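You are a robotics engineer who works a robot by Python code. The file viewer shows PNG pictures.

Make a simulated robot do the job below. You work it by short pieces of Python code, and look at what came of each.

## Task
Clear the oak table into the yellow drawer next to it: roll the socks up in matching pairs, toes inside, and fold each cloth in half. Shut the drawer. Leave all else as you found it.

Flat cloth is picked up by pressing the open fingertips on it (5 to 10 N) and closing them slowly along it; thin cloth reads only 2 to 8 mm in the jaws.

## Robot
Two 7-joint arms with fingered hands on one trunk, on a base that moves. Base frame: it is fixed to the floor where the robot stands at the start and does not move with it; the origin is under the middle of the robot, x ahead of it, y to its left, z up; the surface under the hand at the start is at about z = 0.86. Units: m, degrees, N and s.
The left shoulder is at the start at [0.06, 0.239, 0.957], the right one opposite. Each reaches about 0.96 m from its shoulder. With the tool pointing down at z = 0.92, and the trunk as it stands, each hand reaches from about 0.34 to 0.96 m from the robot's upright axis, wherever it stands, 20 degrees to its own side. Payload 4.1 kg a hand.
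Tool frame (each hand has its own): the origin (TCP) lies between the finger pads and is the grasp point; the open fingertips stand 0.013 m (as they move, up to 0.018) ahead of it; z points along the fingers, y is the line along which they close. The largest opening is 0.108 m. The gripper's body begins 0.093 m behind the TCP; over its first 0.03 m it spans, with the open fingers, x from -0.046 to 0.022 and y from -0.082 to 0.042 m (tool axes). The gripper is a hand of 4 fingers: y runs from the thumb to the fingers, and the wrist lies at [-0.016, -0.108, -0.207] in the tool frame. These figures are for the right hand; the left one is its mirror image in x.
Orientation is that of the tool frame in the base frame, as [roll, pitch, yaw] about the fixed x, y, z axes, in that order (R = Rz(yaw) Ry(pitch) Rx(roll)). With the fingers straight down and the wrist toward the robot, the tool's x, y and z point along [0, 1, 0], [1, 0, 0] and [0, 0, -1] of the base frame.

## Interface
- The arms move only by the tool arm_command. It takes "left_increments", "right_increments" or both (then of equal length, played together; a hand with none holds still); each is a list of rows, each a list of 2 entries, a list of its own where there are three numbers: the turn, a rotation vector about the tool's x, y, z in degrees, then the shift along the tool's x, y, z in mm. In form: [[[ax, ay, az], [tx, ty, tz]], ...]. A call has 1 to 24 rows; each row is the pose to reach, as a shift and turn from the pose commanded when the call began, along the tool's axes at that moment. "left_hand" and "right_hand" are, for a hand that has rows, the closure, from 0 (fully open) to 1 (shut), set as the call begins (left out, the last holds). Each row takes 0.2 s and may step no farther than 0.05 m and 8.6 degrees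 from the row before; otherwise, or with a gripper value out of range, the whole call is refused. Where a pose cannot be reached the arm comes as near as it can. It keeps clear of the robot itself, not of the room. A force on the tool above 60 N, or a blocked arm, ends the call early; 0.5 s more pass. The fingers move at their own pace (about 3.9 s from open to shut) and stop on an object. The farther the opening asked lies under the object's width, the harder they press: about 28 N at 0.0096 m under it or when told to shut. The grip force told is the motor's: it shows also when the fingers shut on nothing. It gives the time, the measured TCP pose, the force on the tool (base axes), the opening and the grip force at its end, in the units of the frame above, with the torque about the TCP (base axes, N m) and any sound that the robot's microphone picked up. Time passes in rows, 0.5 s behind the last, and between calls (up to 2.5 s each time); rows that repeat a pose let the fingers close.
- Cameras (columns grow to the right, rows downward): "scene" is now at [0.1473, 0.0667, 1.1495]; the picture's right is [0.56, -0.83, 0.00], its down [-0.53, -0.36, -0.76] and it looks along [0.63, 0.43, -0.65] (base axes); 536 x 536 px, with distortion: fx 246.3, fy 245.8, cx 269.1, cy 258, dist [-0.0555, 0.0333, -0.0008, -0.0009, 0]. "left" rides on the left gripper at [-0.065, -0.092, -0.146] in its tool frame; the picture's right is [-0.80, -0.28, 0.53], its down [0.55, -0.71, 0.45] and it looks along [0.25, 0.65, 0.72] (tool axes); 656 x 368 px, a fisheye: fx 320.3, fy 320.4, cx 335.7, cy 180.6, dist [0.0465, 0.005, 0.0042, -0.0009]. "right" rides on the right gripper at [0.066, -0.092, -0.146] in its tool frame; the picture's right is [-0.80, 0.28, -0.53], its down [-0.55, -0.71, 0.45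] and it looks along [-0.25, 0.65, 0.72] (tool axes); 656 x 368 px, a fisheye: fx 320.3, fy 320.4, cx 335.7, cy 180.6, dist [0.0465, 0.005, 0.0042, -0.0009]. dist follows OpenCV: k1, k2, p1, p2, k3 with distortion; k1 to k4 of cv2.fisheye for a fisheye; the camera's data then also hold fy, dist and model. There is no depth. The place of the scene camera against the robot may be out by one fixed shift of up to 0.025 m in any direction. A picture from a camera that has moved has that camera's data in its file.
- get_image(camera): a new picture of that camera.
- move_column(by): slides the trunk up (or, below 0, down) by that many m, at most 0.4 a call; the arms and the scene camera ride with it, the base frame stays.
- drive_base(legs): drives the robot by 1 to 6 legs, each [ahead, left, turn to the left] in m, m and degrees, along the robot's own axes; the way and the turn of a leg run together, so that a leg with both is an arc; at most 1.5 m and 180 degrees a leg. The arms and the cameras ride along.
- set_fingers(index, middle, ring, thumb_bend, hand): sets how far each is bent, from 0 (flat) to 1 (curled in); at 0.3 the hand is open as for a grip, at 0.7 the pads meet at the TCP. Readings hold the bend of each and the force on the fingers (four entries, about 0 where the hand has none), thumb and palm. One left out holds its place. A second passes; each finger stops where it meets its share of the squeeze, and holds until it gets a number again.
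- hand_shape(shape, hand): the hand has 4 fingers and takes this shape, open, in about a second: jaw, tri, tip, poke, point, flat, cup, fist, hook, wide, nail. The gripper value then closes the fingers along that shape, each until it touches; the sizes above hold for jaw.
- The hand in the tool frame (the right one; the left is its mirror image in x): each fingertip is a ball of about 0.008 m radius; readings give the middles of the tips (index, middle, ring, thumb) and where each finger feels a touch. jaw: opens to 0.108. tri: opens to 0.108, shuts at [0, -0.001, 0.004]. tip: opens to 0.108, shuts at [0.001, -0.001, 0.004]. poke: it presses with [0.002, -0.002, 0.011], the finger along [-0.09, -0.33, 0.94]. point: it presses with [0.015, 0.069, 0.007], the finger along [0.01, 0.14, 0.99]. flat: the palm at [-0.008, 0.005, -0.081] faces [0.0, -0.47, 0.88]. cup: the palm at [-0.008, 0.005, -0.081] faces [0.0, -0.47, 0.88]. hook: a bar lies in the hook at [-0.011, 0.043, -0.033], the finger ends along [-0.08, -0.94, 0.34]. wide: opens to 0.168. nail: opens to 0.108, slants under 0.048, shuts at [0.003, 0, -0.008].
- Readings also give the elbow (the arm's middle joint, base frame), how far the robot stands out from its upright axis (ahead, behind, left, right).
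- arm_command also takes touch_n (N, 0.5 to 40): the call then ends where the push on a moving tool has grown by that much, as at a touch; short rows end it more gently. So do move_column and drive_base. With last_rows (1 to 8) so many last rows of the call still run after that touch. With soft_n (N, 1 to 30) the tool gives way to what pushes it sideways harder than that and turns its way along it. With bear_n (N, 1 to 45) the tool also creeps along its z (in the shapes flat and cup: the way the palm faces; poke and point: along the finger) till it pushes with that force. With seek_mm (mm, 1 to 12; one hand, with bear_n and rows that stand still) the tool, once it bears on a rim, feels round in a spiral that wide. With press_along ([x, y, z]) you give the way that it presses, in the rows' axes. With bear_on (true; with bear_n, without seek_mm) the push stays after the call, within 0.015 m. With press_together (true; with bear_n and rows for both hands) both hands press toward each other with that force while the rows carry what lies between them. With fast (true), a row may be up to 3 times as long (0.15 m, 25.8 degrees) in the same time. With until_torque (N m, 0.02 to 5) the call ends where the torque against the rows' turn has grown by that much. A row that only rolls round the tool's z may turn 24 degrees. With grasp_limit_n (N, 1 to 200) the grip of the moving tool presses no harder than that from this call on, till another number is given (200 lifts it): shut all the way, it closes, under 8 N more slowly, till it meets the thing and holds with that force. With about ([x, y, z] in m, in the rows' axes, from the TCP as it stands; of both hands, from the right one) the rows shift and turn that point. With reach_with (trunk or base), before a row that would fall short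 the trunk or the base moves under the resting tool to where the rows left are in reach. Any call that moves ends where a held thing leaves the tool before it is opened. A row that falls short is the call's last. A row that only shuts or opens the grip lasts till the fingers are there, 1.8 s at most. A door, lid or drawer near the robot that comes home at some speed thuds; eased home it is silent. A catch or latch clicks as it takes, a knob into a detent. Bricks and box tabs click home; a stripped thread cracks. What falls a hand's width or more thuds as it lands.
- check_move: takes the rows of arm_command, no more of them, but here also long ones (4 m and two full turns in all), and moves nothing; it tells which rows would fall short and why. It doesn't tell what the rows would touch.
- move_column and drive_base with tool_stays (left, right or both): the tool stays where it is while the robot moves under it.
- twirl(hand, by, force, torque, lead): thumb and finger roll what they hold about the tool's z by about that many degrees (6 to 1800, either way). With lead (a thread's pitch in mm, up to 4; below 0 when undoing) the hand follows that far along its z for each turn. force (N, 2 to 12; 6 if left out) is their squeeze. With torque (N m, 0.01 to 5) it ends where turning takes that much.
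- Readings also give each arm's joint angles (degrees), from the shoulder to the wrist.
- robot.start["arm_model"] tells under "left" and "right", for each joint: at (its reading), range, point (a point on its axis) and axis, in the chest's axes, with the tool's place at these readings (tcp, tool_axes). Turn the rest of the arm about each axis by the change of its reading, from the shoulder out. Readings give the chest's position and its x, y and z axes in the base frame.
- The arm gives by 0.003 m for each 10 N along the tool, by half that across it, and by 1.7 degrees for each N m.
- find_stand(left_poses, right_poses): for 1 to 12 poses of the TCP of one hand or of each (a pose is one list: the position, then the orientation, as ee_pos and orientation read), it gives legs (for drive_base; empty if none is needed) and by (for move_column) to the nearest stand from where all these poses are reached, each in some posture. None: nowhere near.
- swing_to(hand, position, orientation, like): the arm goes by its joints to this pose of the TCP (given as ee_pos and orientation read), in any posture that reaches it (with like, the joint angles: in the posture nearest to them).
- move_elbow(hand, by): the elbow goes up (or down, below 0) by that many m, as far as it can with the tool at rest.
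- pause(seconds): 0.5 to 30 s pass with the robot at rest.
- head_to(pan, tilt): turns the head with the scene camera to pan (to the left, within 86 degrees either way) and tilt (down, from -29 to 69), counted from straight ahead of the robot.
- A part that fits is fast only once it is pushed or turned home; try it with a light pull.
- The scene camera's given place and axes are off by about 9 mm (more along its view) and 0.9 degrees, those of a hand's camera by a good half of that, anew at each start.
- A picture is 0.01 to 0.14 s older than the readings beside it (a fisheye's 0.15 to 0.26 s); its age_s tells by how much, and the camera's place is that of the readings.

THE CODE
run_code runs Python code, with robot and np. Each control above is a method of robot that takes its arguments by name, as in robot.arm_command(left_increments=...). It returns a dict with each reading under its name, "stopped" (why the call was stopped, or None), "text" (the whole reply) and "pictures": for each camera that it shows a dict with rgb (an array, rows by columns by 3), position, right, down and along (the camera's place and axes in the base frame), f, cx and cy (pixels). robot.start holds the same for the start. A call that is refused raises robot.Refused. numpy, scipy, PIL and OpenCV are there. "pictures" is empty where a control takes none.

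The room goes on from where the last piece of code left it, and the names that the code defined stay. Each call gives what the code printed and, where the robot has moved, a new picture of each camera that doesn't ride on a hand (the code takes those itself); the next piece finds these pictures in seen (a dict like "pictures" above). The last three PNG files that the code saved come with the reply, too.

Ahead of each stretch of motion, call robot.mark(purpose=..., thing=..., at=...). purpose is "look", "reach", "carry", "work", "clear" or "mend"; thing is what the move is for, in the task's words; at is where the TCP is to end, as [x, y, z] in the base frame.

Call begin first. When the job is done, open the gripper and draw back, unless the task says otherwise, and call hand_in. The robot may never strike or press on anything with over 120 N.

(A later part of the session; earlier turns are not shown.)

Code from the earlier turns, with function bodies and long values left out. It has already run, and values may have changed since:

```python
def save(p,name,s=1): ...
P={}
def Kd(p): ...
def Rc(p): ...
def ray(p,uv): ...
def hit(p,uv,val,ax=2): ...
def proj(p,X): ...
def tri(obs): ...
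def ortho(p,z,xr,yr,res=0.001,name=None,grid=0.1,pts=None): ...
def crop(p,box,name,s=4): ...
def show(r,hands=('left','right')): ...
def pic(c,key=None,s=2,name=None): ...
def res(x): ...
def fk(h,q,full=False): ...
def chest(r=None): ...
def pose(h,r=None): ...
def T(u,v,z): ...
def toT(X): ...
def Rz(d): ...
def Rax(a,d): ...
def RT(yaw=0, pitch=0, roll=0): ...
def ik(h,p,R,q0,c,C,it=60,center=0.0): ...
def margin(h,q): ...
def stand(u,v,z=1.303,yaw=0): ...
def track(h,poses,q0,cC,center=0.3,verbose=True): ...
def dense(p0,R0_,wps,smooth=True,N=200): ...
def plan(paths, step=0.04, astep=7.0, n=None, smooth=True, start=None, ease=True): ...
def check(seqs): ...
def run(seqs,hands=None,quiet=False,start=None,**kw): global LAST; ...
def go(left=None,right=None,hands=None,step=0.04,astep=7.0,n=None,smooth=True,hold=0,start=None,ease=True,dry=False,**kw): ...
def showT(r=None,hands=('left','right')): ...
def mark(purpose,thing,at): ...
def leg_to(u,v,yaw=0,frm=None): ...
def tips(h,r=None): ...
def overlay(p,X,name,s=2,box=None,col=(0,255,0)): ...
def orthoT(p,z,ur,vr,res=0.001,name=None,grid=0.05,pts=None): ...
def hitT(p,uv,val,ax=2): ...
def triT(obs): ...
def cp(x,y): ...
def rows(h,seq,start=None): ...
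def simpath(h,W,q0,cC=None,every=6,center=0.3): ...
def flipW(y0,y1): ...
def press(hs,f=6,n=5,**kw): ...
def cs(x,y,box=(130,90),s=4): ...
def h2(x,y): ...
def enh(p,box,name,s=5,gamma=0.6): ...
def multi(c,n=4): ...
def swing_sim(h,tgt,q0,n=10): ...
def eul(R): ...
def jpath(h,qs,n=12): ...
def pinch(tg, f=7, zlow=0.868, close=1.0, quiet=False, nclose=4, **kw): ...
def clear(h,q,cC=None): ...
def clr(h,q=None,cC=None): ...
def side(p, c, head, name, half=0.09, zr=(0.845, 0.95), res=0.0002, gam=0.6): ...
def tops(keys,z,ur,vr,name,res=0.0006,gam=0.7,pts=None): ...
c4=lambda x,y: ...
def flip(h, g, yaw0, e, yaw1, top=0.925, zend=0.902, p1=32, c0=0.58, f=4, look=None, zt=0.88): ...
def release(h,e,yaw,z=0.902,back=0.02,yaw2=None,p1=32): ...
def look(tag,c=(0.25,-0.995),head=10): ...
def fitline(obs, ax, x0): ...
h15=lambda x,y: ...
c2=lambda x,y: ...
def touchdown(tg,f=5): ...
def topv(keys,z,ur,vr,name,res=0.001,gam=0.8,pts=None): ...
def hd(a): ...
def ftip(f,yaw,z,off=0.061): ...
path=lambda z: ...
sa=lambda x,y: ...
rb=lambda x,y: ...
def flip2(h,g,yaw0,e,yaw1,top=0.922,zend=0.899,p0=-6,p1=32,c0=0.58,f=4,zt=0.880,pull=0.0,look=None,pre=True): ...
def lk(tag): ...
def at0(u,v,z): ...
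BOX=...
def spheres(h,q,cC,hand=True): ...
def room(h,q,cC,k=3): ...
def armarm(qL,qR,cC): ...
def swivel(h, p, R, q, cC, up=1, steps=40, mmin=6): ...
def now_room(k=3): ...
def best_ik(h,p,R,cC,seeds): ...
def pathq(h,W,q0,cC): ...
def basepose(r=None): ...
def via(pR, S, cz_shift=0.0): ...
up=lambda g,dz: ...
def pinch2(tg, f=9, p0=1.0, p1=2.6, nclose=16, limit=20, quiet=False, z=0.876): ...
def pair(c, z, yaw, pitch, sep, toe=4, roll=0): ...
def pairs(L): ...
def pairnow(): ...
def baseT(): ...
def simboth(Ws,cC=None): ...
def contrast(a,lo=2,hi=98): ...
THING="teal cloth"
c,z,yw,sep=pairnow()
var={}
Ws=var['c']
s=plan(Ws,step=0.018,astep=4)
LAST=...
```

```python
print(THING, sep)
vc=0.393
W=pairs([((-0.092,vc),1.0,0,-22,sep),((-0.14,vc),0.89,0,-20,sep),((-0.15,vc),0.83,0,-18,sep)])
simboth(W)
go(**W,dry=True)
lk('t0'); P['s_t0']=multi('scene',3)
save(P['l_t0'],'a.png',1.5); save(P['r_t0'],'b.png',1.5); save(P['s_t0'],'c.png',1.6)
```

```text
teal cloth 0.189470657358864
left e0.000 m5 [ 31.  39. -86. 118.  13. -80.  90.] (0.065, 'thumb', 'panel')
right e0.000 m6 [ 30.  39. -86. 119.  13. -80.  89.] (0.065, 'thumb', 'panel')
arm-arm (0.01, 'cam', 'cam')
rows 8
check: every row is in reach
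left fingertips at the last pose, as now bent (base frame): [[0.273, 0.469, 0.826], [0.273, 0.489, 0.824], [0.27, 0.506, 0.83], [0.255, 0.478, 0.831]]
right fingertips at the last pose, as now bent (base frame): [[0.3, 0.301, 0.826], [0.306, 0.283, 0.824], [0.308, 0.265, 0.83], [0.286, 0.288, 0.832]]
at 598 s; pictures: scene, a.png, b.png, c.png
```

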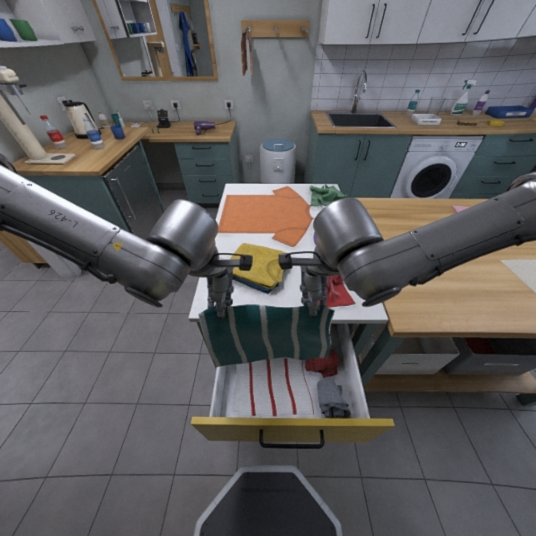

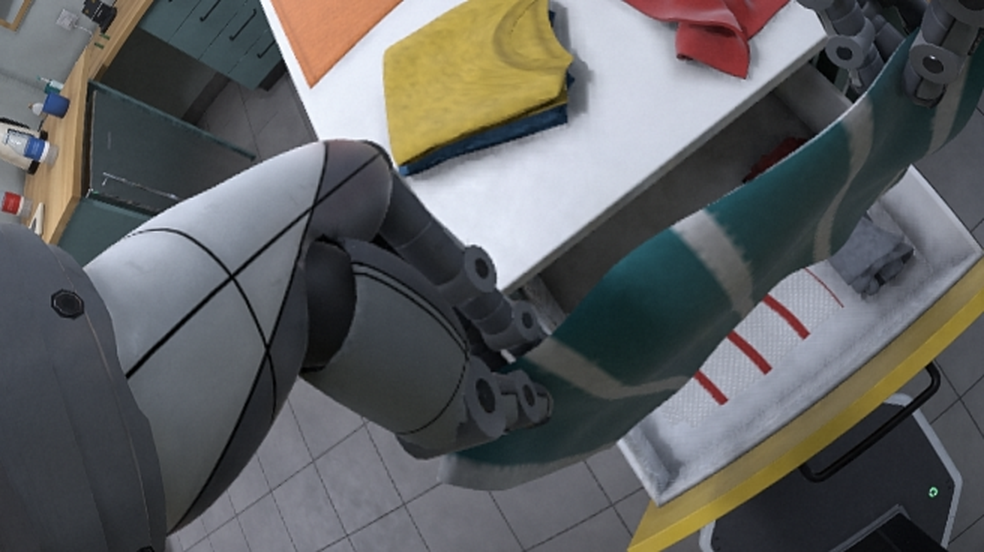

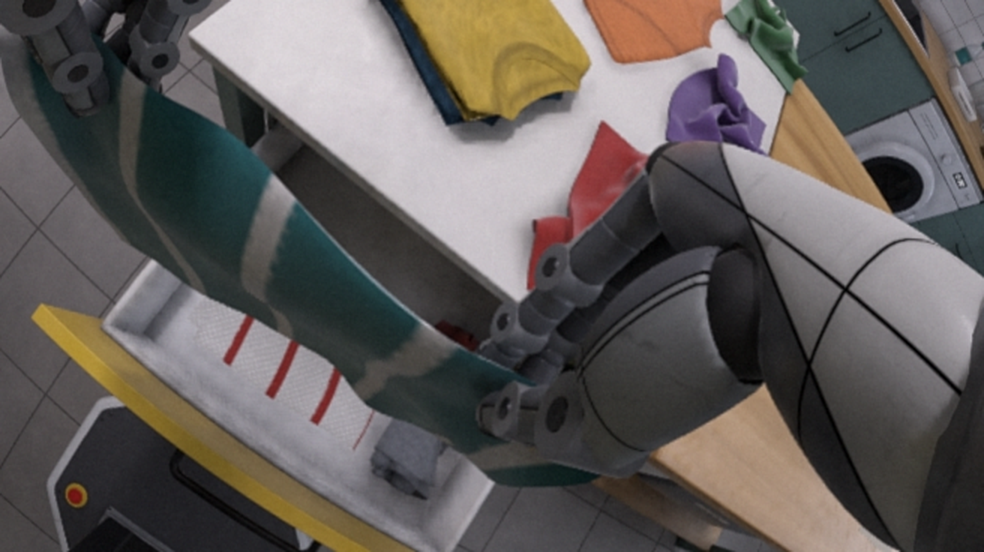

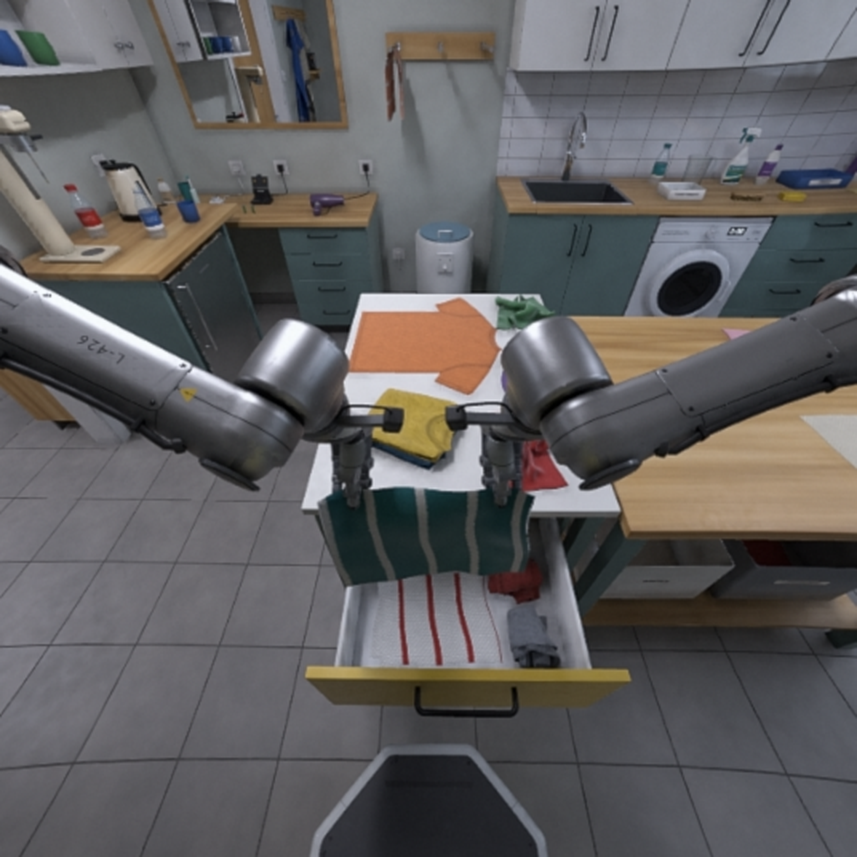

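```python
vc=0.393
W=pairs([((-0.092,vc),1.0,0,-22,sep),((-0.135,vc),0.89,0,-20,sep),((-0.146,vc),0.822,0,-18,sep)])
mark('carry','teal cloth',T(0.015,vc,0.642))
go(**W,step=0.028)
now_room()
lk('t1'); P['s_t1']=multi('scene',3)
save(P['l_t1'],'a.png',1.5); save(P['r_t1'],'b.png',1.5); enh(P['s_t1'],(170,280,400,460),'c.png',4,0.8)
```

```text
t 601.3 stopped: None base uv [-0.5369  0.3977] hd 8.9 chest z 1.3842
  left uvz [-0.1464  0.4871  0.8217] [-161.7, -0.2, 94.8] F [1.3 0.4 1.1] gap 0.0 grip 19.8 ff [0.0, 0.0, 0.0, 0.0, 0.0, 0.2]
     q [59.1, 36.8, -119.0, 117.7, 17.2, -66.9, 120.8] elbow [-0.14  0.79  1.23] bend [0.7, 0.71, 0.72, 0.66]
  right uvz [-0.1461  0.2976  0.8219] [-161.9, 0.2, 103.1] F [-0.9 -0.8 -0.8] gap 0.0 grip 19.3 ff [0.0, 0.1, 0.0, 0.0, 0.0, 0.0]
     q [52.2, 39.8, -111.3, 118.1, 16.1, -69.7, 112.7] elbow [-0.17 -0.02  1.21] bend [0.71, 0.71, 0.72, 0.64]
  extra: ["left joints allow a turn about the tool's z of: [360.0, -60.0]", "right joints allow a turn about the tool's z of: [60.0, -360.0]", 'stops so far: 1, the hardest at 91 N']
left [(0.061, 'thumb', 'panel'), (0.106, 'fing', 'wallL'), (0.117, 'palm', 'panel')]
right [(0.061, 'thumb', 'panel'), (0.117, 'fing', 'white'), (0.118, 'palm', 'panel')]
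arm-arm (0.01, 'cam', 'cam')
at 602 s; pictures: scene, a.png, b.png, c.png
```

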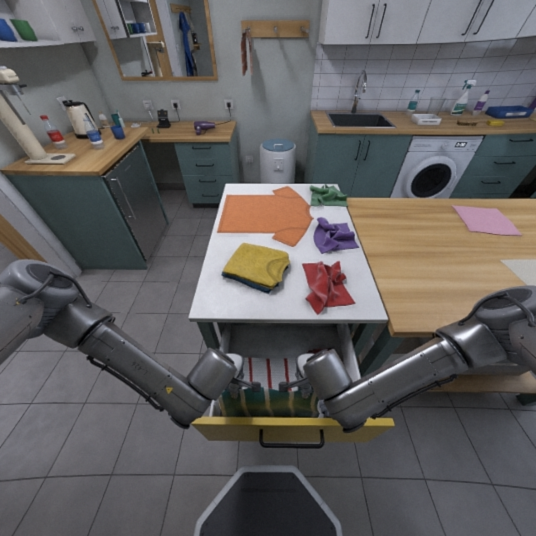

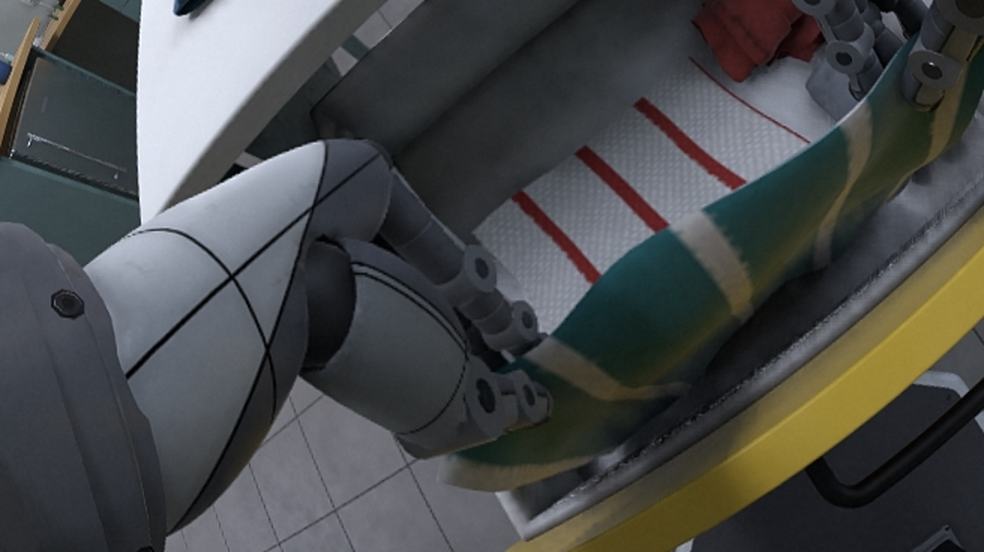

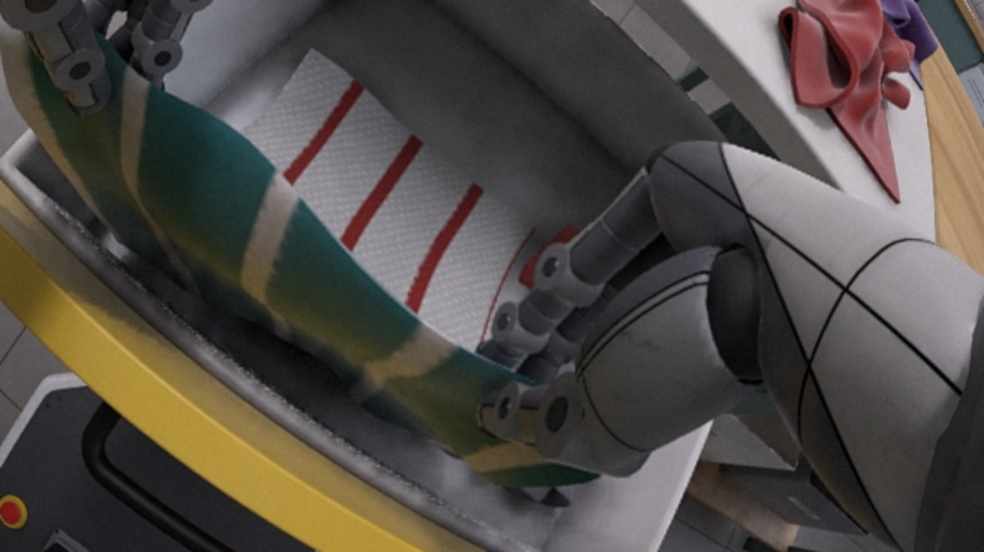

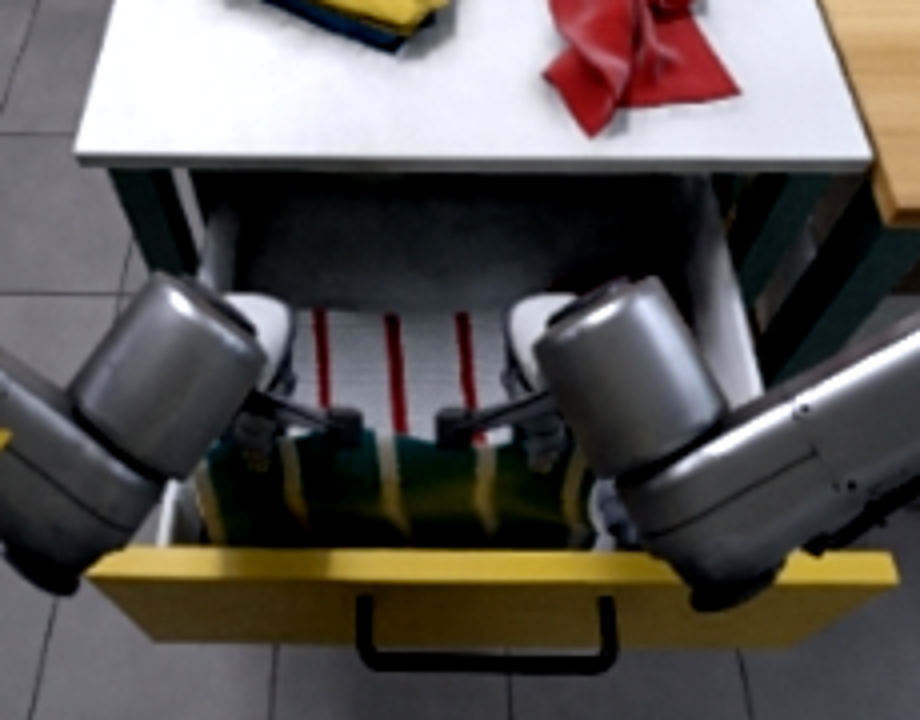

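```python
W=pairs([((-0.135,vc),0.803,0,-18,sep),((-0.106,vc),0.787,0,-18,sep),((-0.066,vc),0.757,0,-16,sep),((-0.024,vc),0.712,0,-13,sep)])
simboth(W)
for fin in [((0.018,vc),0.642,0,-11,sep),((0.018,vc),0.642,0,-8,sep),((0.026,vc),0.652,0,-7,sep)]:
    W2=pairs([((-0.135,vc),0.803,0,-18,sep),((-0.106,vc),0.787,0,-18,sep),((-0.066,vc),0.757,0,-16,sep),((-0.024,vc),0.712,0,-13,sep),fin])
    print(fin); 
    for h in W2:
        o,e,m=pathq(h,[pose(h)]+W2[h],LAST[h+'_joint angles'],chest()); print(h,round(e,4),room(h,o[-1],chest(),3))
s=go(**W,step=0.014,dry=True)
```

```text
left e0.000 m28 [ 23.  23. -68.  80.   7. -58.  69.] (0.013, 'palm', 'white')
right e0.000 m27 [ 23.  23. -68.  81.   8. -58.  68.] (0.013, 'palm', 'white')
arm-arm (0.011, 'cam', 'cam')
((0.018, 0.393), 0.642, 0, -11, np.float64(0.189470657358864))
left 0.0 [(0.021, 'knuck', 'wallL'), (0.024, 'palm', 'wallL'), (0.026, 'palm', 'white')]
right 0.0 [(0.026, 'palm', 'white'), (0.047, 'wrist', 'white'), (0.05, 'cap', 'panel')]
((0.018, 0.393), 0.642, 0, -8, np.float64(0.189470657358864))
left 0.0 [(0.021, 'knuck', 'wallL'), (0.024, 'palm', 'wallL'), (0.027, 'fing', 'wallL')]
right 0.0 [(0.033, 'palm', 'white'), (0.039, 'cap', 'panel'), (0.039, 'fore', 'panel')]
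((0.026, 0.393), 0.652, 0, -7, np.float64(0.189470657358864))
left 0.0 [(0.021, 'knuck', 'wallL'), (0.024, 'palm', 'white'), (0.027, 'fing', 'wallL')]
right 0.0 [(0.024, 'palm', 'white'), (0.044, 'cap', 'panel'), (0.045, 'fore', 'panel')]
rows 12
check: every row is in reach
left fingertips at the last pose, as now bent (base frame): [[0.399, 0.49, 0.709], [0.399, 0.51, 0.707], [0.395, 0.527, 0.713], [0.38, 0.498, 0.713]]
right fingertips at the last pose, as now bent (base frame): [[0.425, 0.322, 0.708], [0.431, 0.304, 0.707], [0.433, 0.286, 0.712], [0.41, 0.308, 0.713]]
at 602 s; pictures: scene
```

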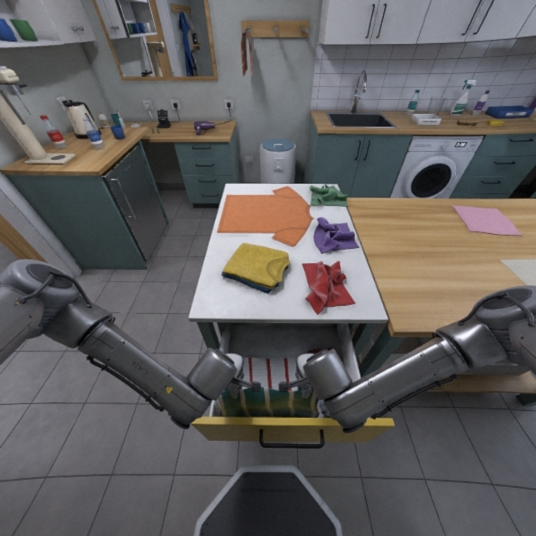

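```python
W=pairs([((-0.135,vc),0.803,0,-17,sep),((-0.106,vc),0.787,0,-15,sep),((-0.067,vc),0.757,0,-11,sep),((-0.028,vc),0.712,0,-7,sep)])
simboth(W)
s=plan(W,0.014)
if 'every row' in check(s):
    run(s)
    now_room()
    lk('t2'); P['s_t2']=multi('scene',3)
    save(P['l_t2'],'a.png',1.5); save(P['r_t2'],'b.png',1.5); enh(P['s_t2'],(170,280,400,460),'c.png',4,0.8)
```

```text
left e0.000 m28 [ 18.  22. -65.  81.  -3. -56.  70.] (0.019, 'knuck', 'white')
right e0.000 m27 [ 18.  22. -65.  81.  -3. -56.  70.] (0.019, 'knuck', 'white')
arm-arm (0.011, 'cam', 'cam')
check: every row is in reach
left fingertips at the last pose, as now bent (base frame): [[0.395, 0.489, 0.709], [0.395, 0.509, 0.707], [0.391, 0.526, 0.713], [0.376, 0.497, 0.711]]
right fingertips at the last pose, as now bent (base frame): [[0.421, 0.321, 0.708], [0.427, 0.303, 0.707], [0.429, 0.285, 0.712], [0.406, 0.308, 0.711]]
t 605.3 stopped: None base uv [-0.5369  0.3977] hd 8.9 chest z 1.3851
  left uvz [-0.0273  0.4878  0.7126] [-173.1, -0.1, 95.3] F [-0.3  0.4  0.4] gap 0.0 grip 20.0 ff [0.1, 0.0, 0.1, 0.0, 0.0, 0.0]
     q [51.3, 27.9, -117.0, 83.6, 6.2, -50.7, 121.3] elbow [-0.16  0.75  1.17] bend [0.7, 0.7, 0.72, 0.66]
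  right uvz [-0.0282  0.2984  0.7127] [-172.9, -0.4, 102.7] F [-1.4 -0.4 -0.4] gap 0.0 grip 20.0 ff [0.0, 0.1, 0.1, 0.0, 0.0, 0.0]
     q [45.8, 30.2, -109.0, 83.9, 4.6, -51.0, 113.5] elbow [-0.18  0.02  1.15] bend [0.71, 0.71, 0.72, 0.64]
  extra: ["left joints allow a turn about the tool's z of: [120.0, -60.0]", "right joints allow a turn about the tool's z of: [50.0, -120.0]", 'stops so far: 1, the hardest at 91 N']
left [(0.017, 'knuck', 'white'), (0.029, 'palm', 'white'), (0.03, 'fing', 'wallL')]
right [(0.019, 'knuck', 'white'), (0.031, 'cap', 'panel'), (0.031, 'palm', 'white')]
arm-arm (0.016, 'cam', 'cam')
at 605 s; pictures: scene, a.png, b.png, c.png
```

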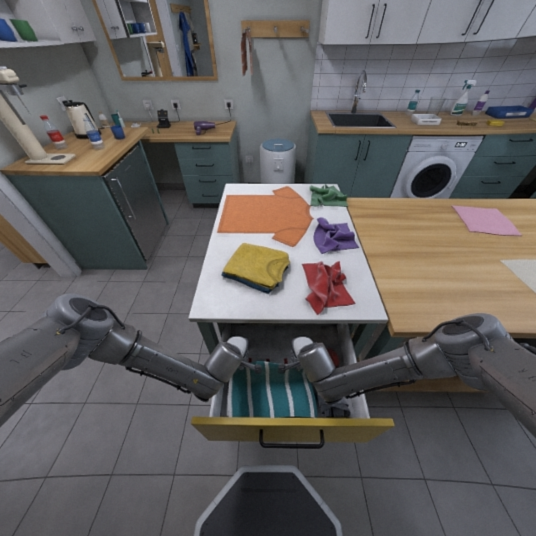

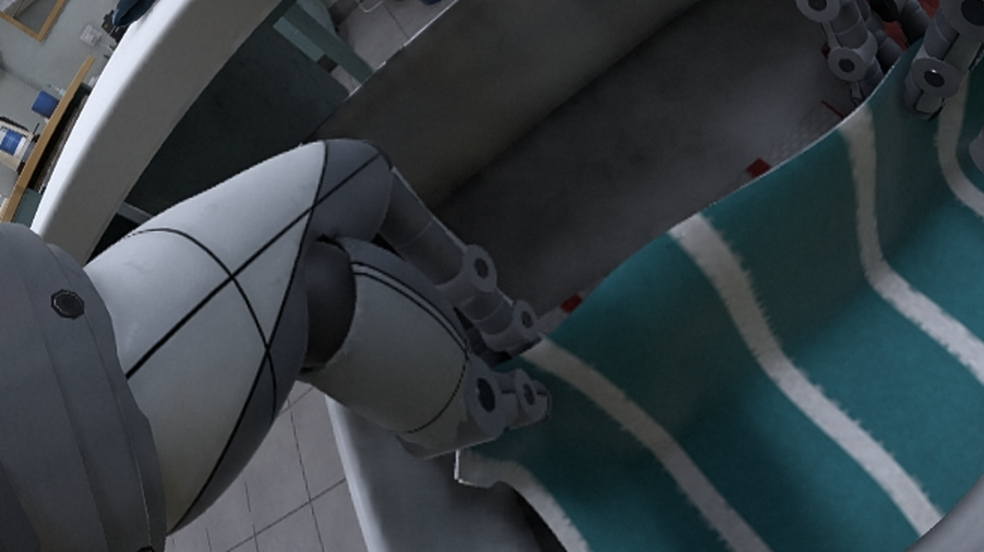

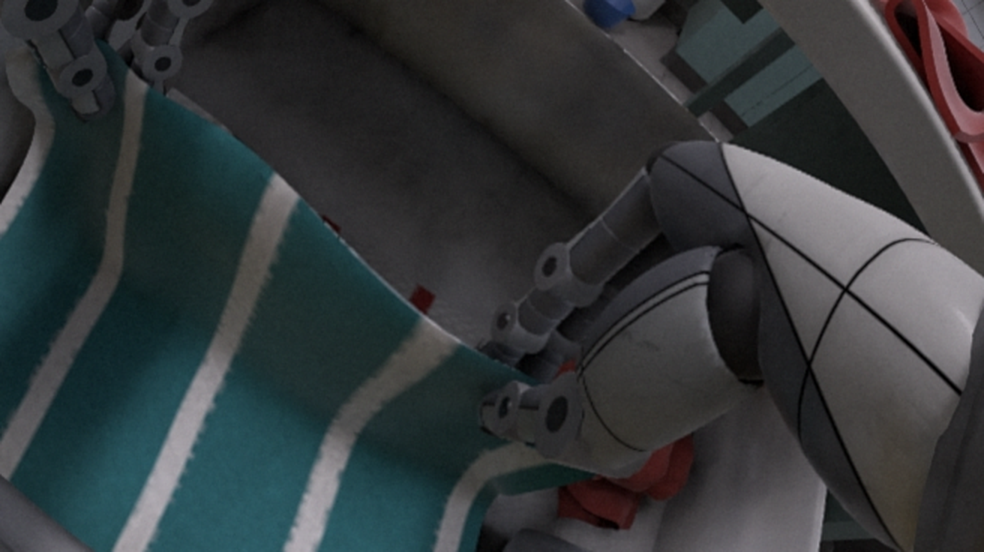

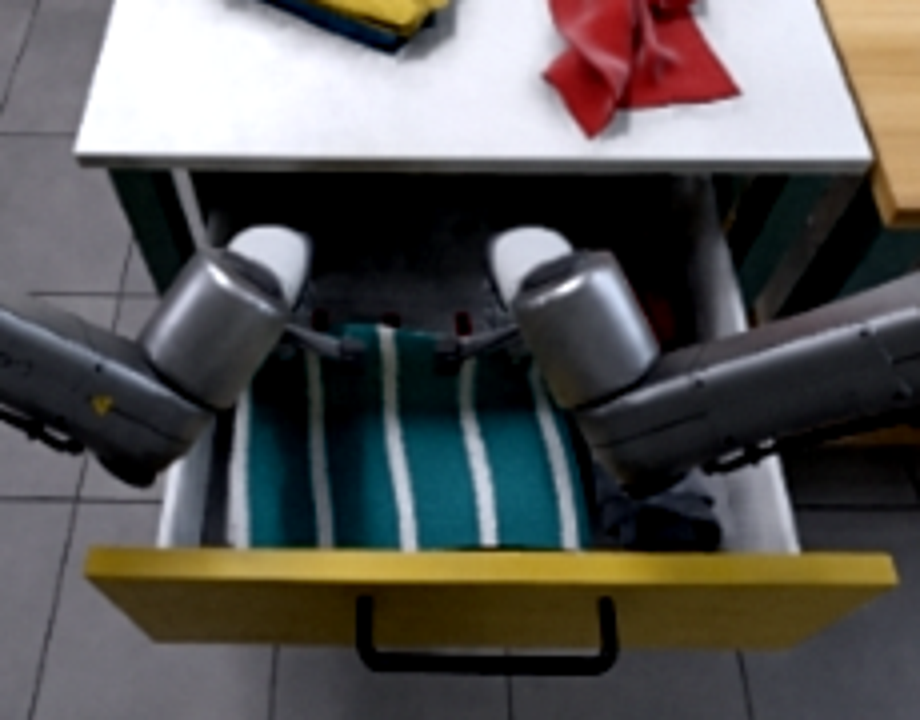

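```python
W=pairs([((-0.005,vc),0.678,0,-7,sep),((0.022,vc),0.645,0,-8,sep)])
simboth(W)
s=plan(W,0.014)
if 'every row' in check(s):
    run(s)
    now_room()
    lk('t3'); P['s_t3']=multi('scene',3)
    save(P['l_t3'],'a.png',1.5); save(P['r_t3'],'b.png',1.5); enh(P['s_t3'],(170,280,400,460),'c.png',4,0.8)
```

```text
left e0.000 m35 [ 24.  12. -64.  53.  -1. -40.  68.] (0.017, 'palm', 'white')
right e0.000 m36 [ 23.  13. -63.  54.  -1. -40.  68.] (0.017, 'palm', 'white')
arm-arm (0.016, 'cam', 'cam')
check: every row is in reach
left fingertips at the last pose, as now bent (base frame): [[0.444, 0.496, 0.641], [0.445, 0.513, 0.64], [0.44, 0.533, 0.645], [0.426, 0.505, 0.644]]
right fingertips at the last pose, as now bent (base frame): [[0.471, 0.329, 0.64], [0.477, 0.311, 0.639], [0.479, 0.293, 0.645], [0.456, 0.315, 0.644]]
t 607.4 stopped: None base uv [-0.5369  0.3977] hd 8.9 chest z 1.3854
  left uvz [0.0222 0.4876 0.6453] [-172.1, 0.4, 94.9] F [ 0.4 -0.1  0.6] gap 0.0 grip 20.1 ff [0.0, 0.1, 0.1, 0.1, 0.0, 0.0]
     q [47.0, 18.2, -117.2, 56.9, 9.9, -33.6, 117.8] elbow [-0.18  0.69  1.13] bend [0.7, 0.7, 0.72, 0.66]
  right uvz [0.0222 0.2982 0.6451] [-172.0, -0.1, 103.2] F [-1.4  0.6  1.5] gap 0.0 grip 20.7 ff [0.0, 0.0, 0.0, 0.0, 0.1, 0.1]
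     q [43.5, 19.5, -109.7, 57.1, 8.9, -34.8, 110.1] elbow [-0.19  0.09  1.11] bend [0.71, 0.71, 0.72, 0.64]
  extra: ["left joints allow a turn about the tool's z of: [60.0, -50.0]", "right joints allow a turn about the tool's z of: [50.0, -60.0]", 'stops so far: 1, the hardest at 91 N']
left [(0.021, 'knuck', 'wallL'), (0.025, 'palm', 'wallL'), (0.027, 'fing', 'wallL')]
right [(0.028, 'palm', 'white'), (0.047, 'cap', 'panel'), (0.053, 'wrist', 'white')]
arm-arm (0.017, 'cam', 'cam')
at 608 s; pictures: scene, a.png, b.png, c.png
```

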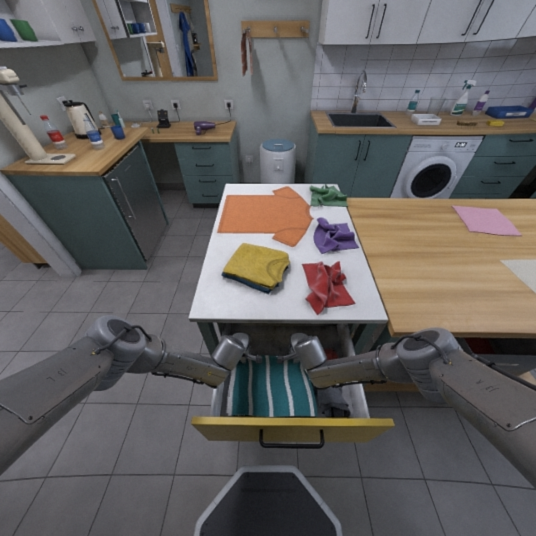

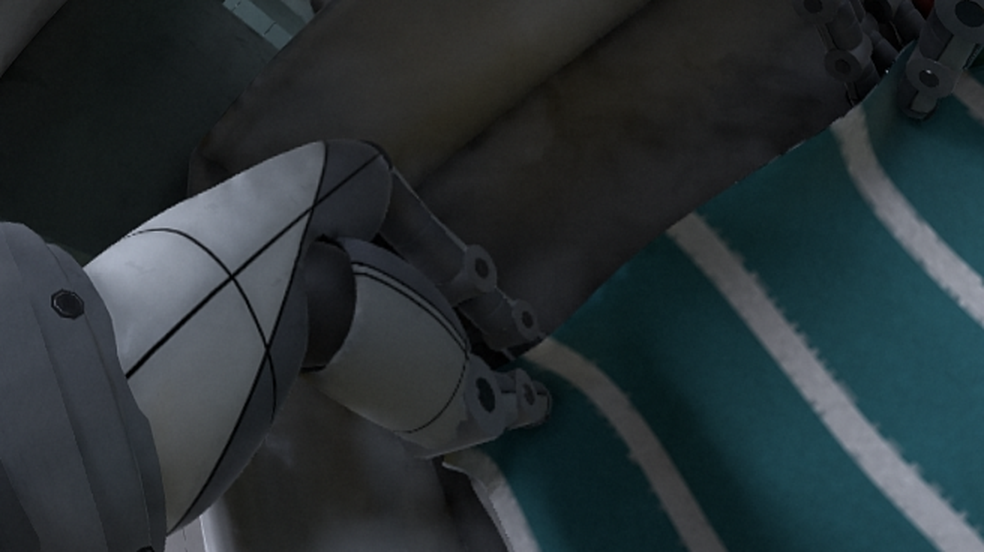

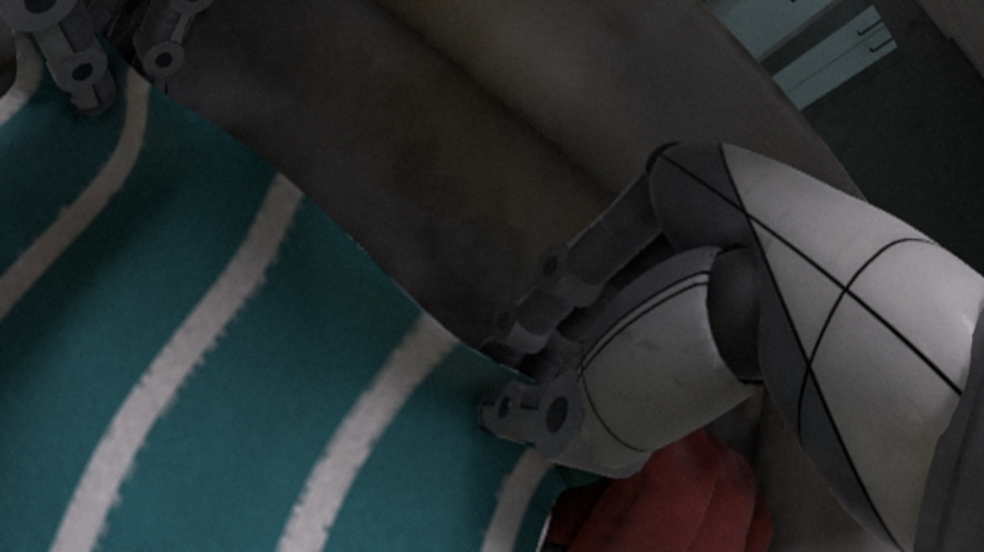

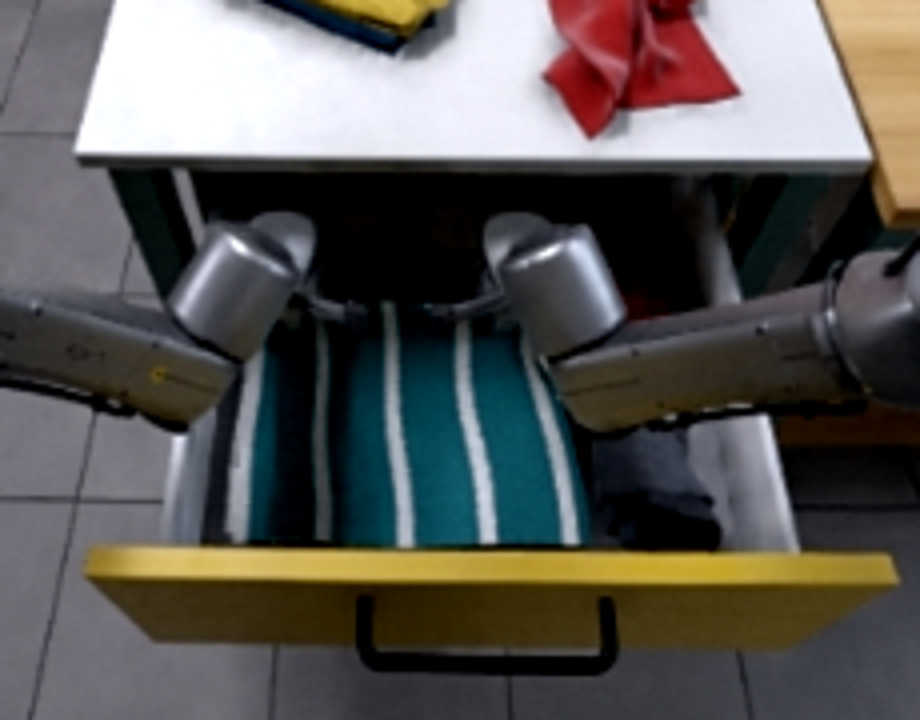

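```python
W0=pairs([((0.031,vc),0.654,0,-6,sep)])
W1=pairs([((0.016,vc),0.678,0,-4,sep),((-0.03,vc),0.715,0,-7,sep),((-0.085,vc),0.79,0,-16,sep),((-0.075,vc),0.90,0,-14,sep)])
simboth({h:W0[h]+W1[h] for h in W0})
mark('clear','teal cloth',T(-0.075,vc,0.90))
s=plan(W0,n=12)
if 'every row' in check(s):
    run(s,hands={'left':0.2,'right':0.2})
    lk('t4')
    save(P['l_t4'],'a.png',1.5); save(P['r_t4'],'b.png',1.5)
    now_room()
```

```text
left e0.000 m23 [ 36.  40. -78. 121.  19. -84.  85.] (0.006, 'palm', 'white')
right e0.000 m23 [ 36.  40. -77. 121.  19. -83.  84.] (0.006, 'palm', 'white')
arm-arm (0.013, 'cam', 'cam')
check: every row is in reach
left fingertips at the last pose, as now bent (base frame): [[0.453, 0.498, 0.65], [0.454, 0.518, 0.648], [0.449, 0.535, 0.654], [0.435, 0.506, 0.652]]
right fingertips at the last pose, as now bent (base frame): [[0.48, 0.33, 0.649], [0.486, 0.312, 0.648], [0.487, 0.294, 0.654], [0.465, 0.317, 0.652]]
t 610.4 stopped: None base uv [-0.5369  0.3977] hd 8.9 chest z 1.3854
  left uvz [0.0309 0.4873 0.6542] [-173.9, -0.2, 94.9] F [0.2 0.6 0. ] gap 0.0879 grip 0.1 ff [0.0, 0.0, 0.0, 0.0, 0.0, 0.0]
     q [47.3, 18.8, -116.3, 58.2, 8.1, -35.6, 118.2] elbow [-0.18  0.7   1.13] bend [0.38, 0.38, 0.38, 0.38]
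  right uvz [0.0314 0.2985 0.6533] [-173.9, 0.1, 103.1] F [-1.3  0.5 -0.4] gap 0.0855 grip 0.0 ff [0.1, 0.1, 0.0, 0.0, 0.1, 0.0]
     q [44.2, 20.0, -110.1, 58.0, 6.6, -35.7, 112.4] elbow [-0.19  0.09  1.12] bend [0.38, 0.38, 0.38, 0.39]
  extra: ["left joints allow a turn about the tool's z of: [60.0, -50.0]", "right joints allow a turn about the tool's z of: [50.0, -70.0]", 'stops so far: 1, the hardest at 91 N']
left [(0.019, 'palm', 'white'), (0.022, 'knuck', 'wallL'), (0.028, 'fing', 'wallL')]
right [(0.021, 'palm', 'white'), (0.051, 'cap', 'panel'), (0.051, 'wrist', 'white')]
arm-arm (0.014, 'cam', 'cam')
at 610 s; pictures: scene, a.png, b.png
```

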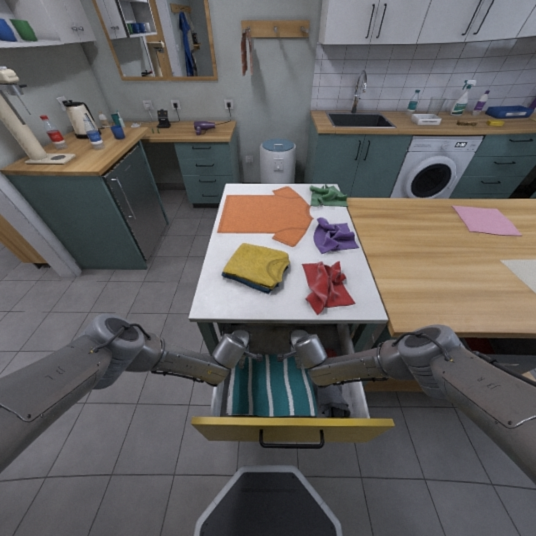

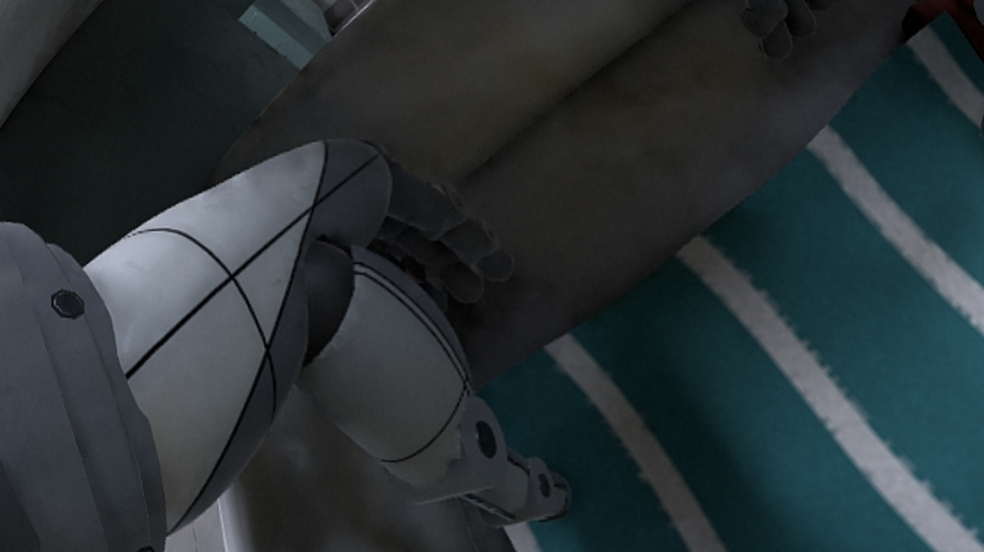

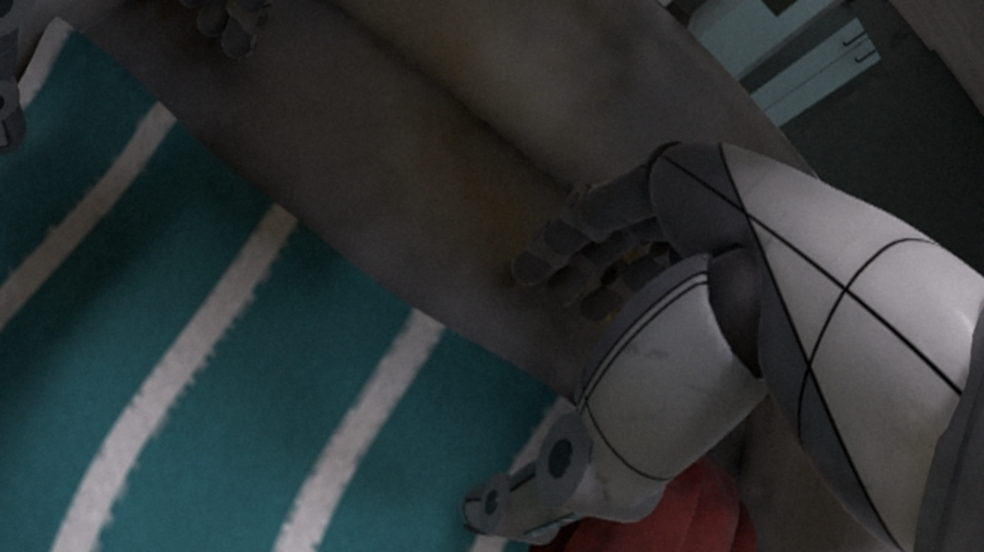

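```python
W1=pairs([((0.006,vc),0.667,0,-5,sep),((-0.04,vc),0.70,0,-7,sep),((-0.09,vc),0.78,0,-15,sep),((-0.08,vc),0.89,0,-14,sep)])
simboth(W1)
s=plan(W1,0.025)
if 'every row' in check(s):
    run(s)
    lk('t5'); P['s_t5']=multi('scene',3)
    save(P['l_t5'],'a.png',1.5); save(P['r_t5'],'b.png',1.5)
    topv(['l_t5','r_t5'],0.622,(-0.24,0.12),(0.08,0.6),'c.png',res=0.0008)
    now_room()
```

```text
left e0.000 m24 [ 32.  38. -75. 120.  17. -84.  82.] (0.008, 'cap', 'panel')
right e0.000 m24 [ 32.  39. -75. 120.  17. -84.  81.] (0.008, 'cap', 'panel')
arm-arm (0.013, 'cam', 'cam')
check: every row is in reach
left fingertips at the last pose, as now bent (base frame): [[0.39, 0.487, 0.872], [0.388, 0.504, 0.872], [0.388, 0.522, 0.877], [0.29, 0.493, 0.899]]
right fingertips at the last pose, as now bent (base frame): [[0.416, 0.322, 0.874], [0.42, 0.305, 0.874], [0.424, 0.287, 0.877], [0.323, 0.287, 0.9]]
t 613.5 stopped: None base uv [-0.5369  0.3977] hd 8.9 chest z 1.3855
  left uvz [-0.08    0.488   0.8904] [-166.3, 0.2, 95.2] F [-0.2  0.1 -0.7] gap 0.0879 grip 0.0 ff [0.1, 0.1, 0.0, 0.0, 0.0, 0.0]
     q [67.0, 41.3, -115.6, 121.6, 21.6, -66.8, 118.3] elbow [-0.12  0.8   1.29] bend [0.38, 0.38, 0.38, 0.38]
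  right uvz [-0.0815  0.2991  0.89  ] [-166.3, 0.1, 102.9] F [-0.8 -0.4  0.8] gap 0.0855 grip 0.1 ff [0.0, 0.0, 0.0, 0.1, 0.0, 0.0]
     q [59.9, 43.4, -107.6, 122.0, 21.2, -70.6, 110.6] elbow [-0.14 -0.03  1.26] bend [0.38, 0.38, 0.38, 0.39]
  extra: ["left joints allow a turn about the tool's z of: [360.0, -60.0]", "right joints allow a turn about the tool's z of: [60.0, -360.0]", 'stops so far: 1, the hardest at 91 N']
left [(0.085, 'fing', 'white'), (0.121, 'knuck', 'white'), (0.134, 'fing', 'cabL')]
right [(0.085, 'fing', 'white'), (0.121, 'knuck', 'white'), (0.145, 'palm', 'white')]
arm-arm (0.013, 'cam', 'cam')
at 613 s; pictures: scene, a.png, b.png, c.png
```

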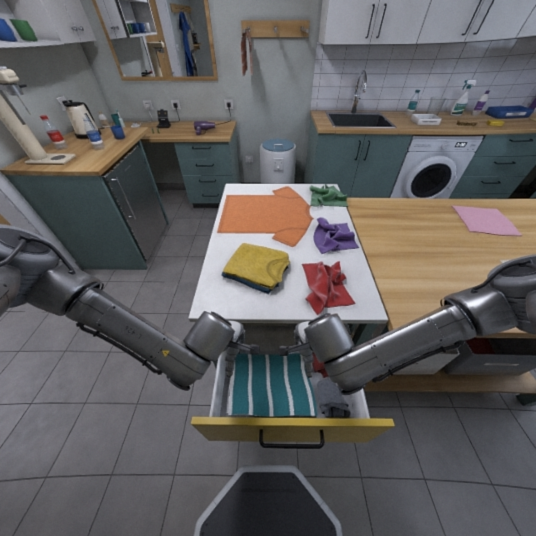

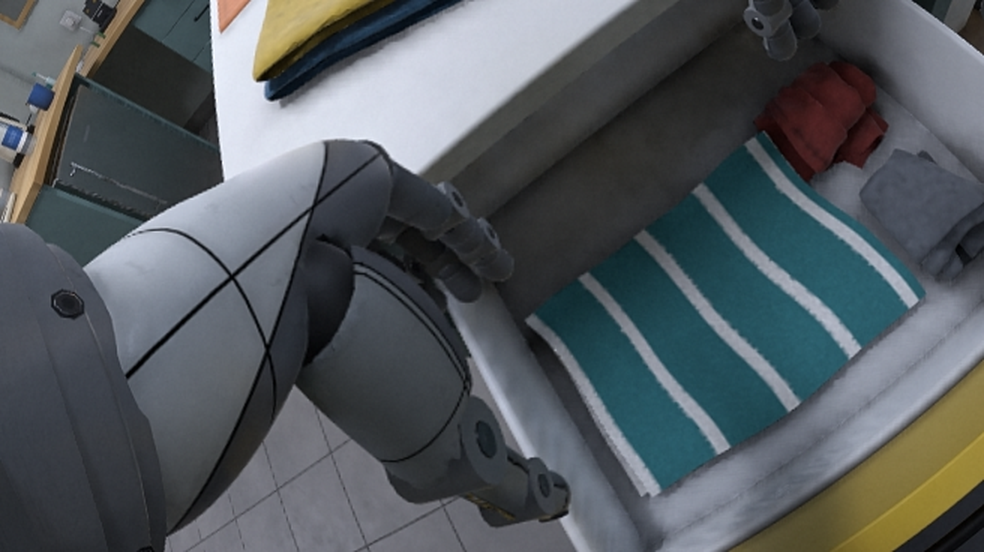

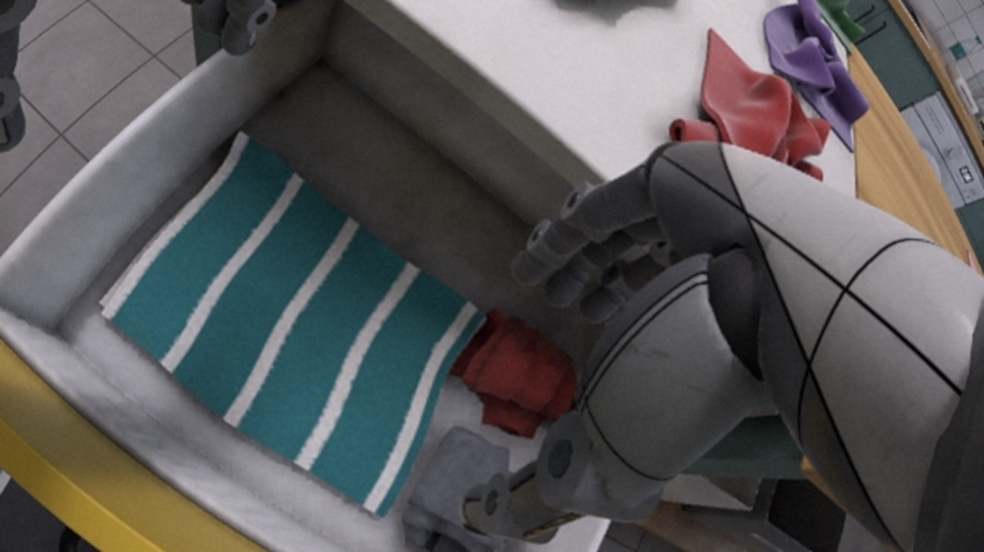

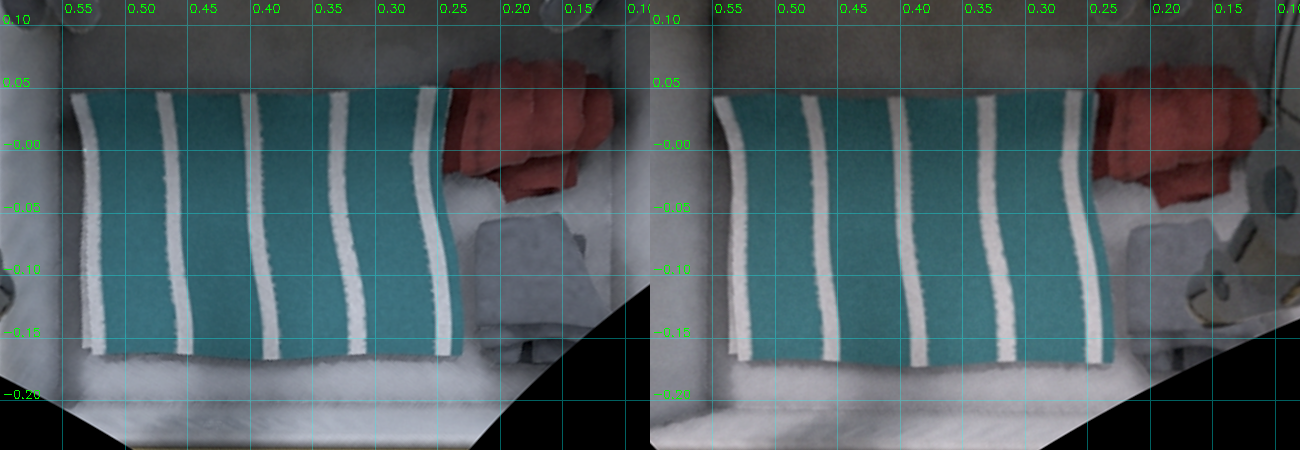

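```python
b,_=baseT()
for roll in (7,-7):
    for sp,toe in ((0.155,4),(0.15,5),(0.145,5)):
        W=pairs([((-0.05,b[1]),0.96,0,-8,0.18,4,roll/2),((b[0]+0.57,b[1]),1.01,0,-2,sp,toe,roll)])
        print('roll',roll,'sep',sp); simboth(W)
```

```text
roll 7 sep 0.155
left e0.000 m17 [ 66.  42. -93. 120.  28. -82.  98.] (0.082, 'fing', 'white')
right e0.000 m17 [ 67.  42. -94. 120.  28. -83.  98.] (0.083, 'fing', 'white')
arm-arm (-0.051, 'cam', 'cam')
roll 7 sep 0.15
left e0.000 m17 [ 66.  42. -93. 120.  28. -82.  97.] (0.082, 'fing', 'white')
right e0.000 m17 [ 67.  42. -93. 120.  28. -82.  97.] (0.083, 'fing', 'white')
arm-arm (-0.051, 'cam', 'cam')
roll 7 sep 0.145
left e0.000 m17 [ 66.  42. -93. 120.  28. -82.  97.] (0.082, 'fing', 'white')
right e0.000 m17 [ 67.  41. -94. 120.  28. -82.  97.] (0.083, 'fing', 'white')
arm-arm (-0.046, 'cam', 'cam')
roll -7 sep 0.155
left e0.000 m17 [ 49.  45. -74. 121.  23. -75.  89.] (0.082, 'fing', 'white')
right e0.000 m17 [ 50.  45. -75. 121.  23. -76.  90.] (0.083, 'fing', 'white')
arm-arm (0.013, 'cam', 'cam')
roll -7 sep 0.15
left e0.000 m17 [ 49.  45. -74. 121.  23. -75.  88.] (0.082, 'fing', 'white')
right e0.000 m17 [ 50.  45. -75. 121.  23. -75.  89.] (0.083, 'fing', 'white')
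arm-arm (0.013, 'cam', 'cam')
roll -7 sep 0.145
left e0.000 m17 [ 49.  45. -75. 121.  23. -75.  88.] (0.082, 'fing', 'white')
right e0.000 m17 [ 50.  44. -75. 121.  23. -75.  89.] (0.083, 'fing', 'white')
arm-arm (0.013, 'cam', 'cam')
at 613 s; pictures: none, as the robot has not moved
```

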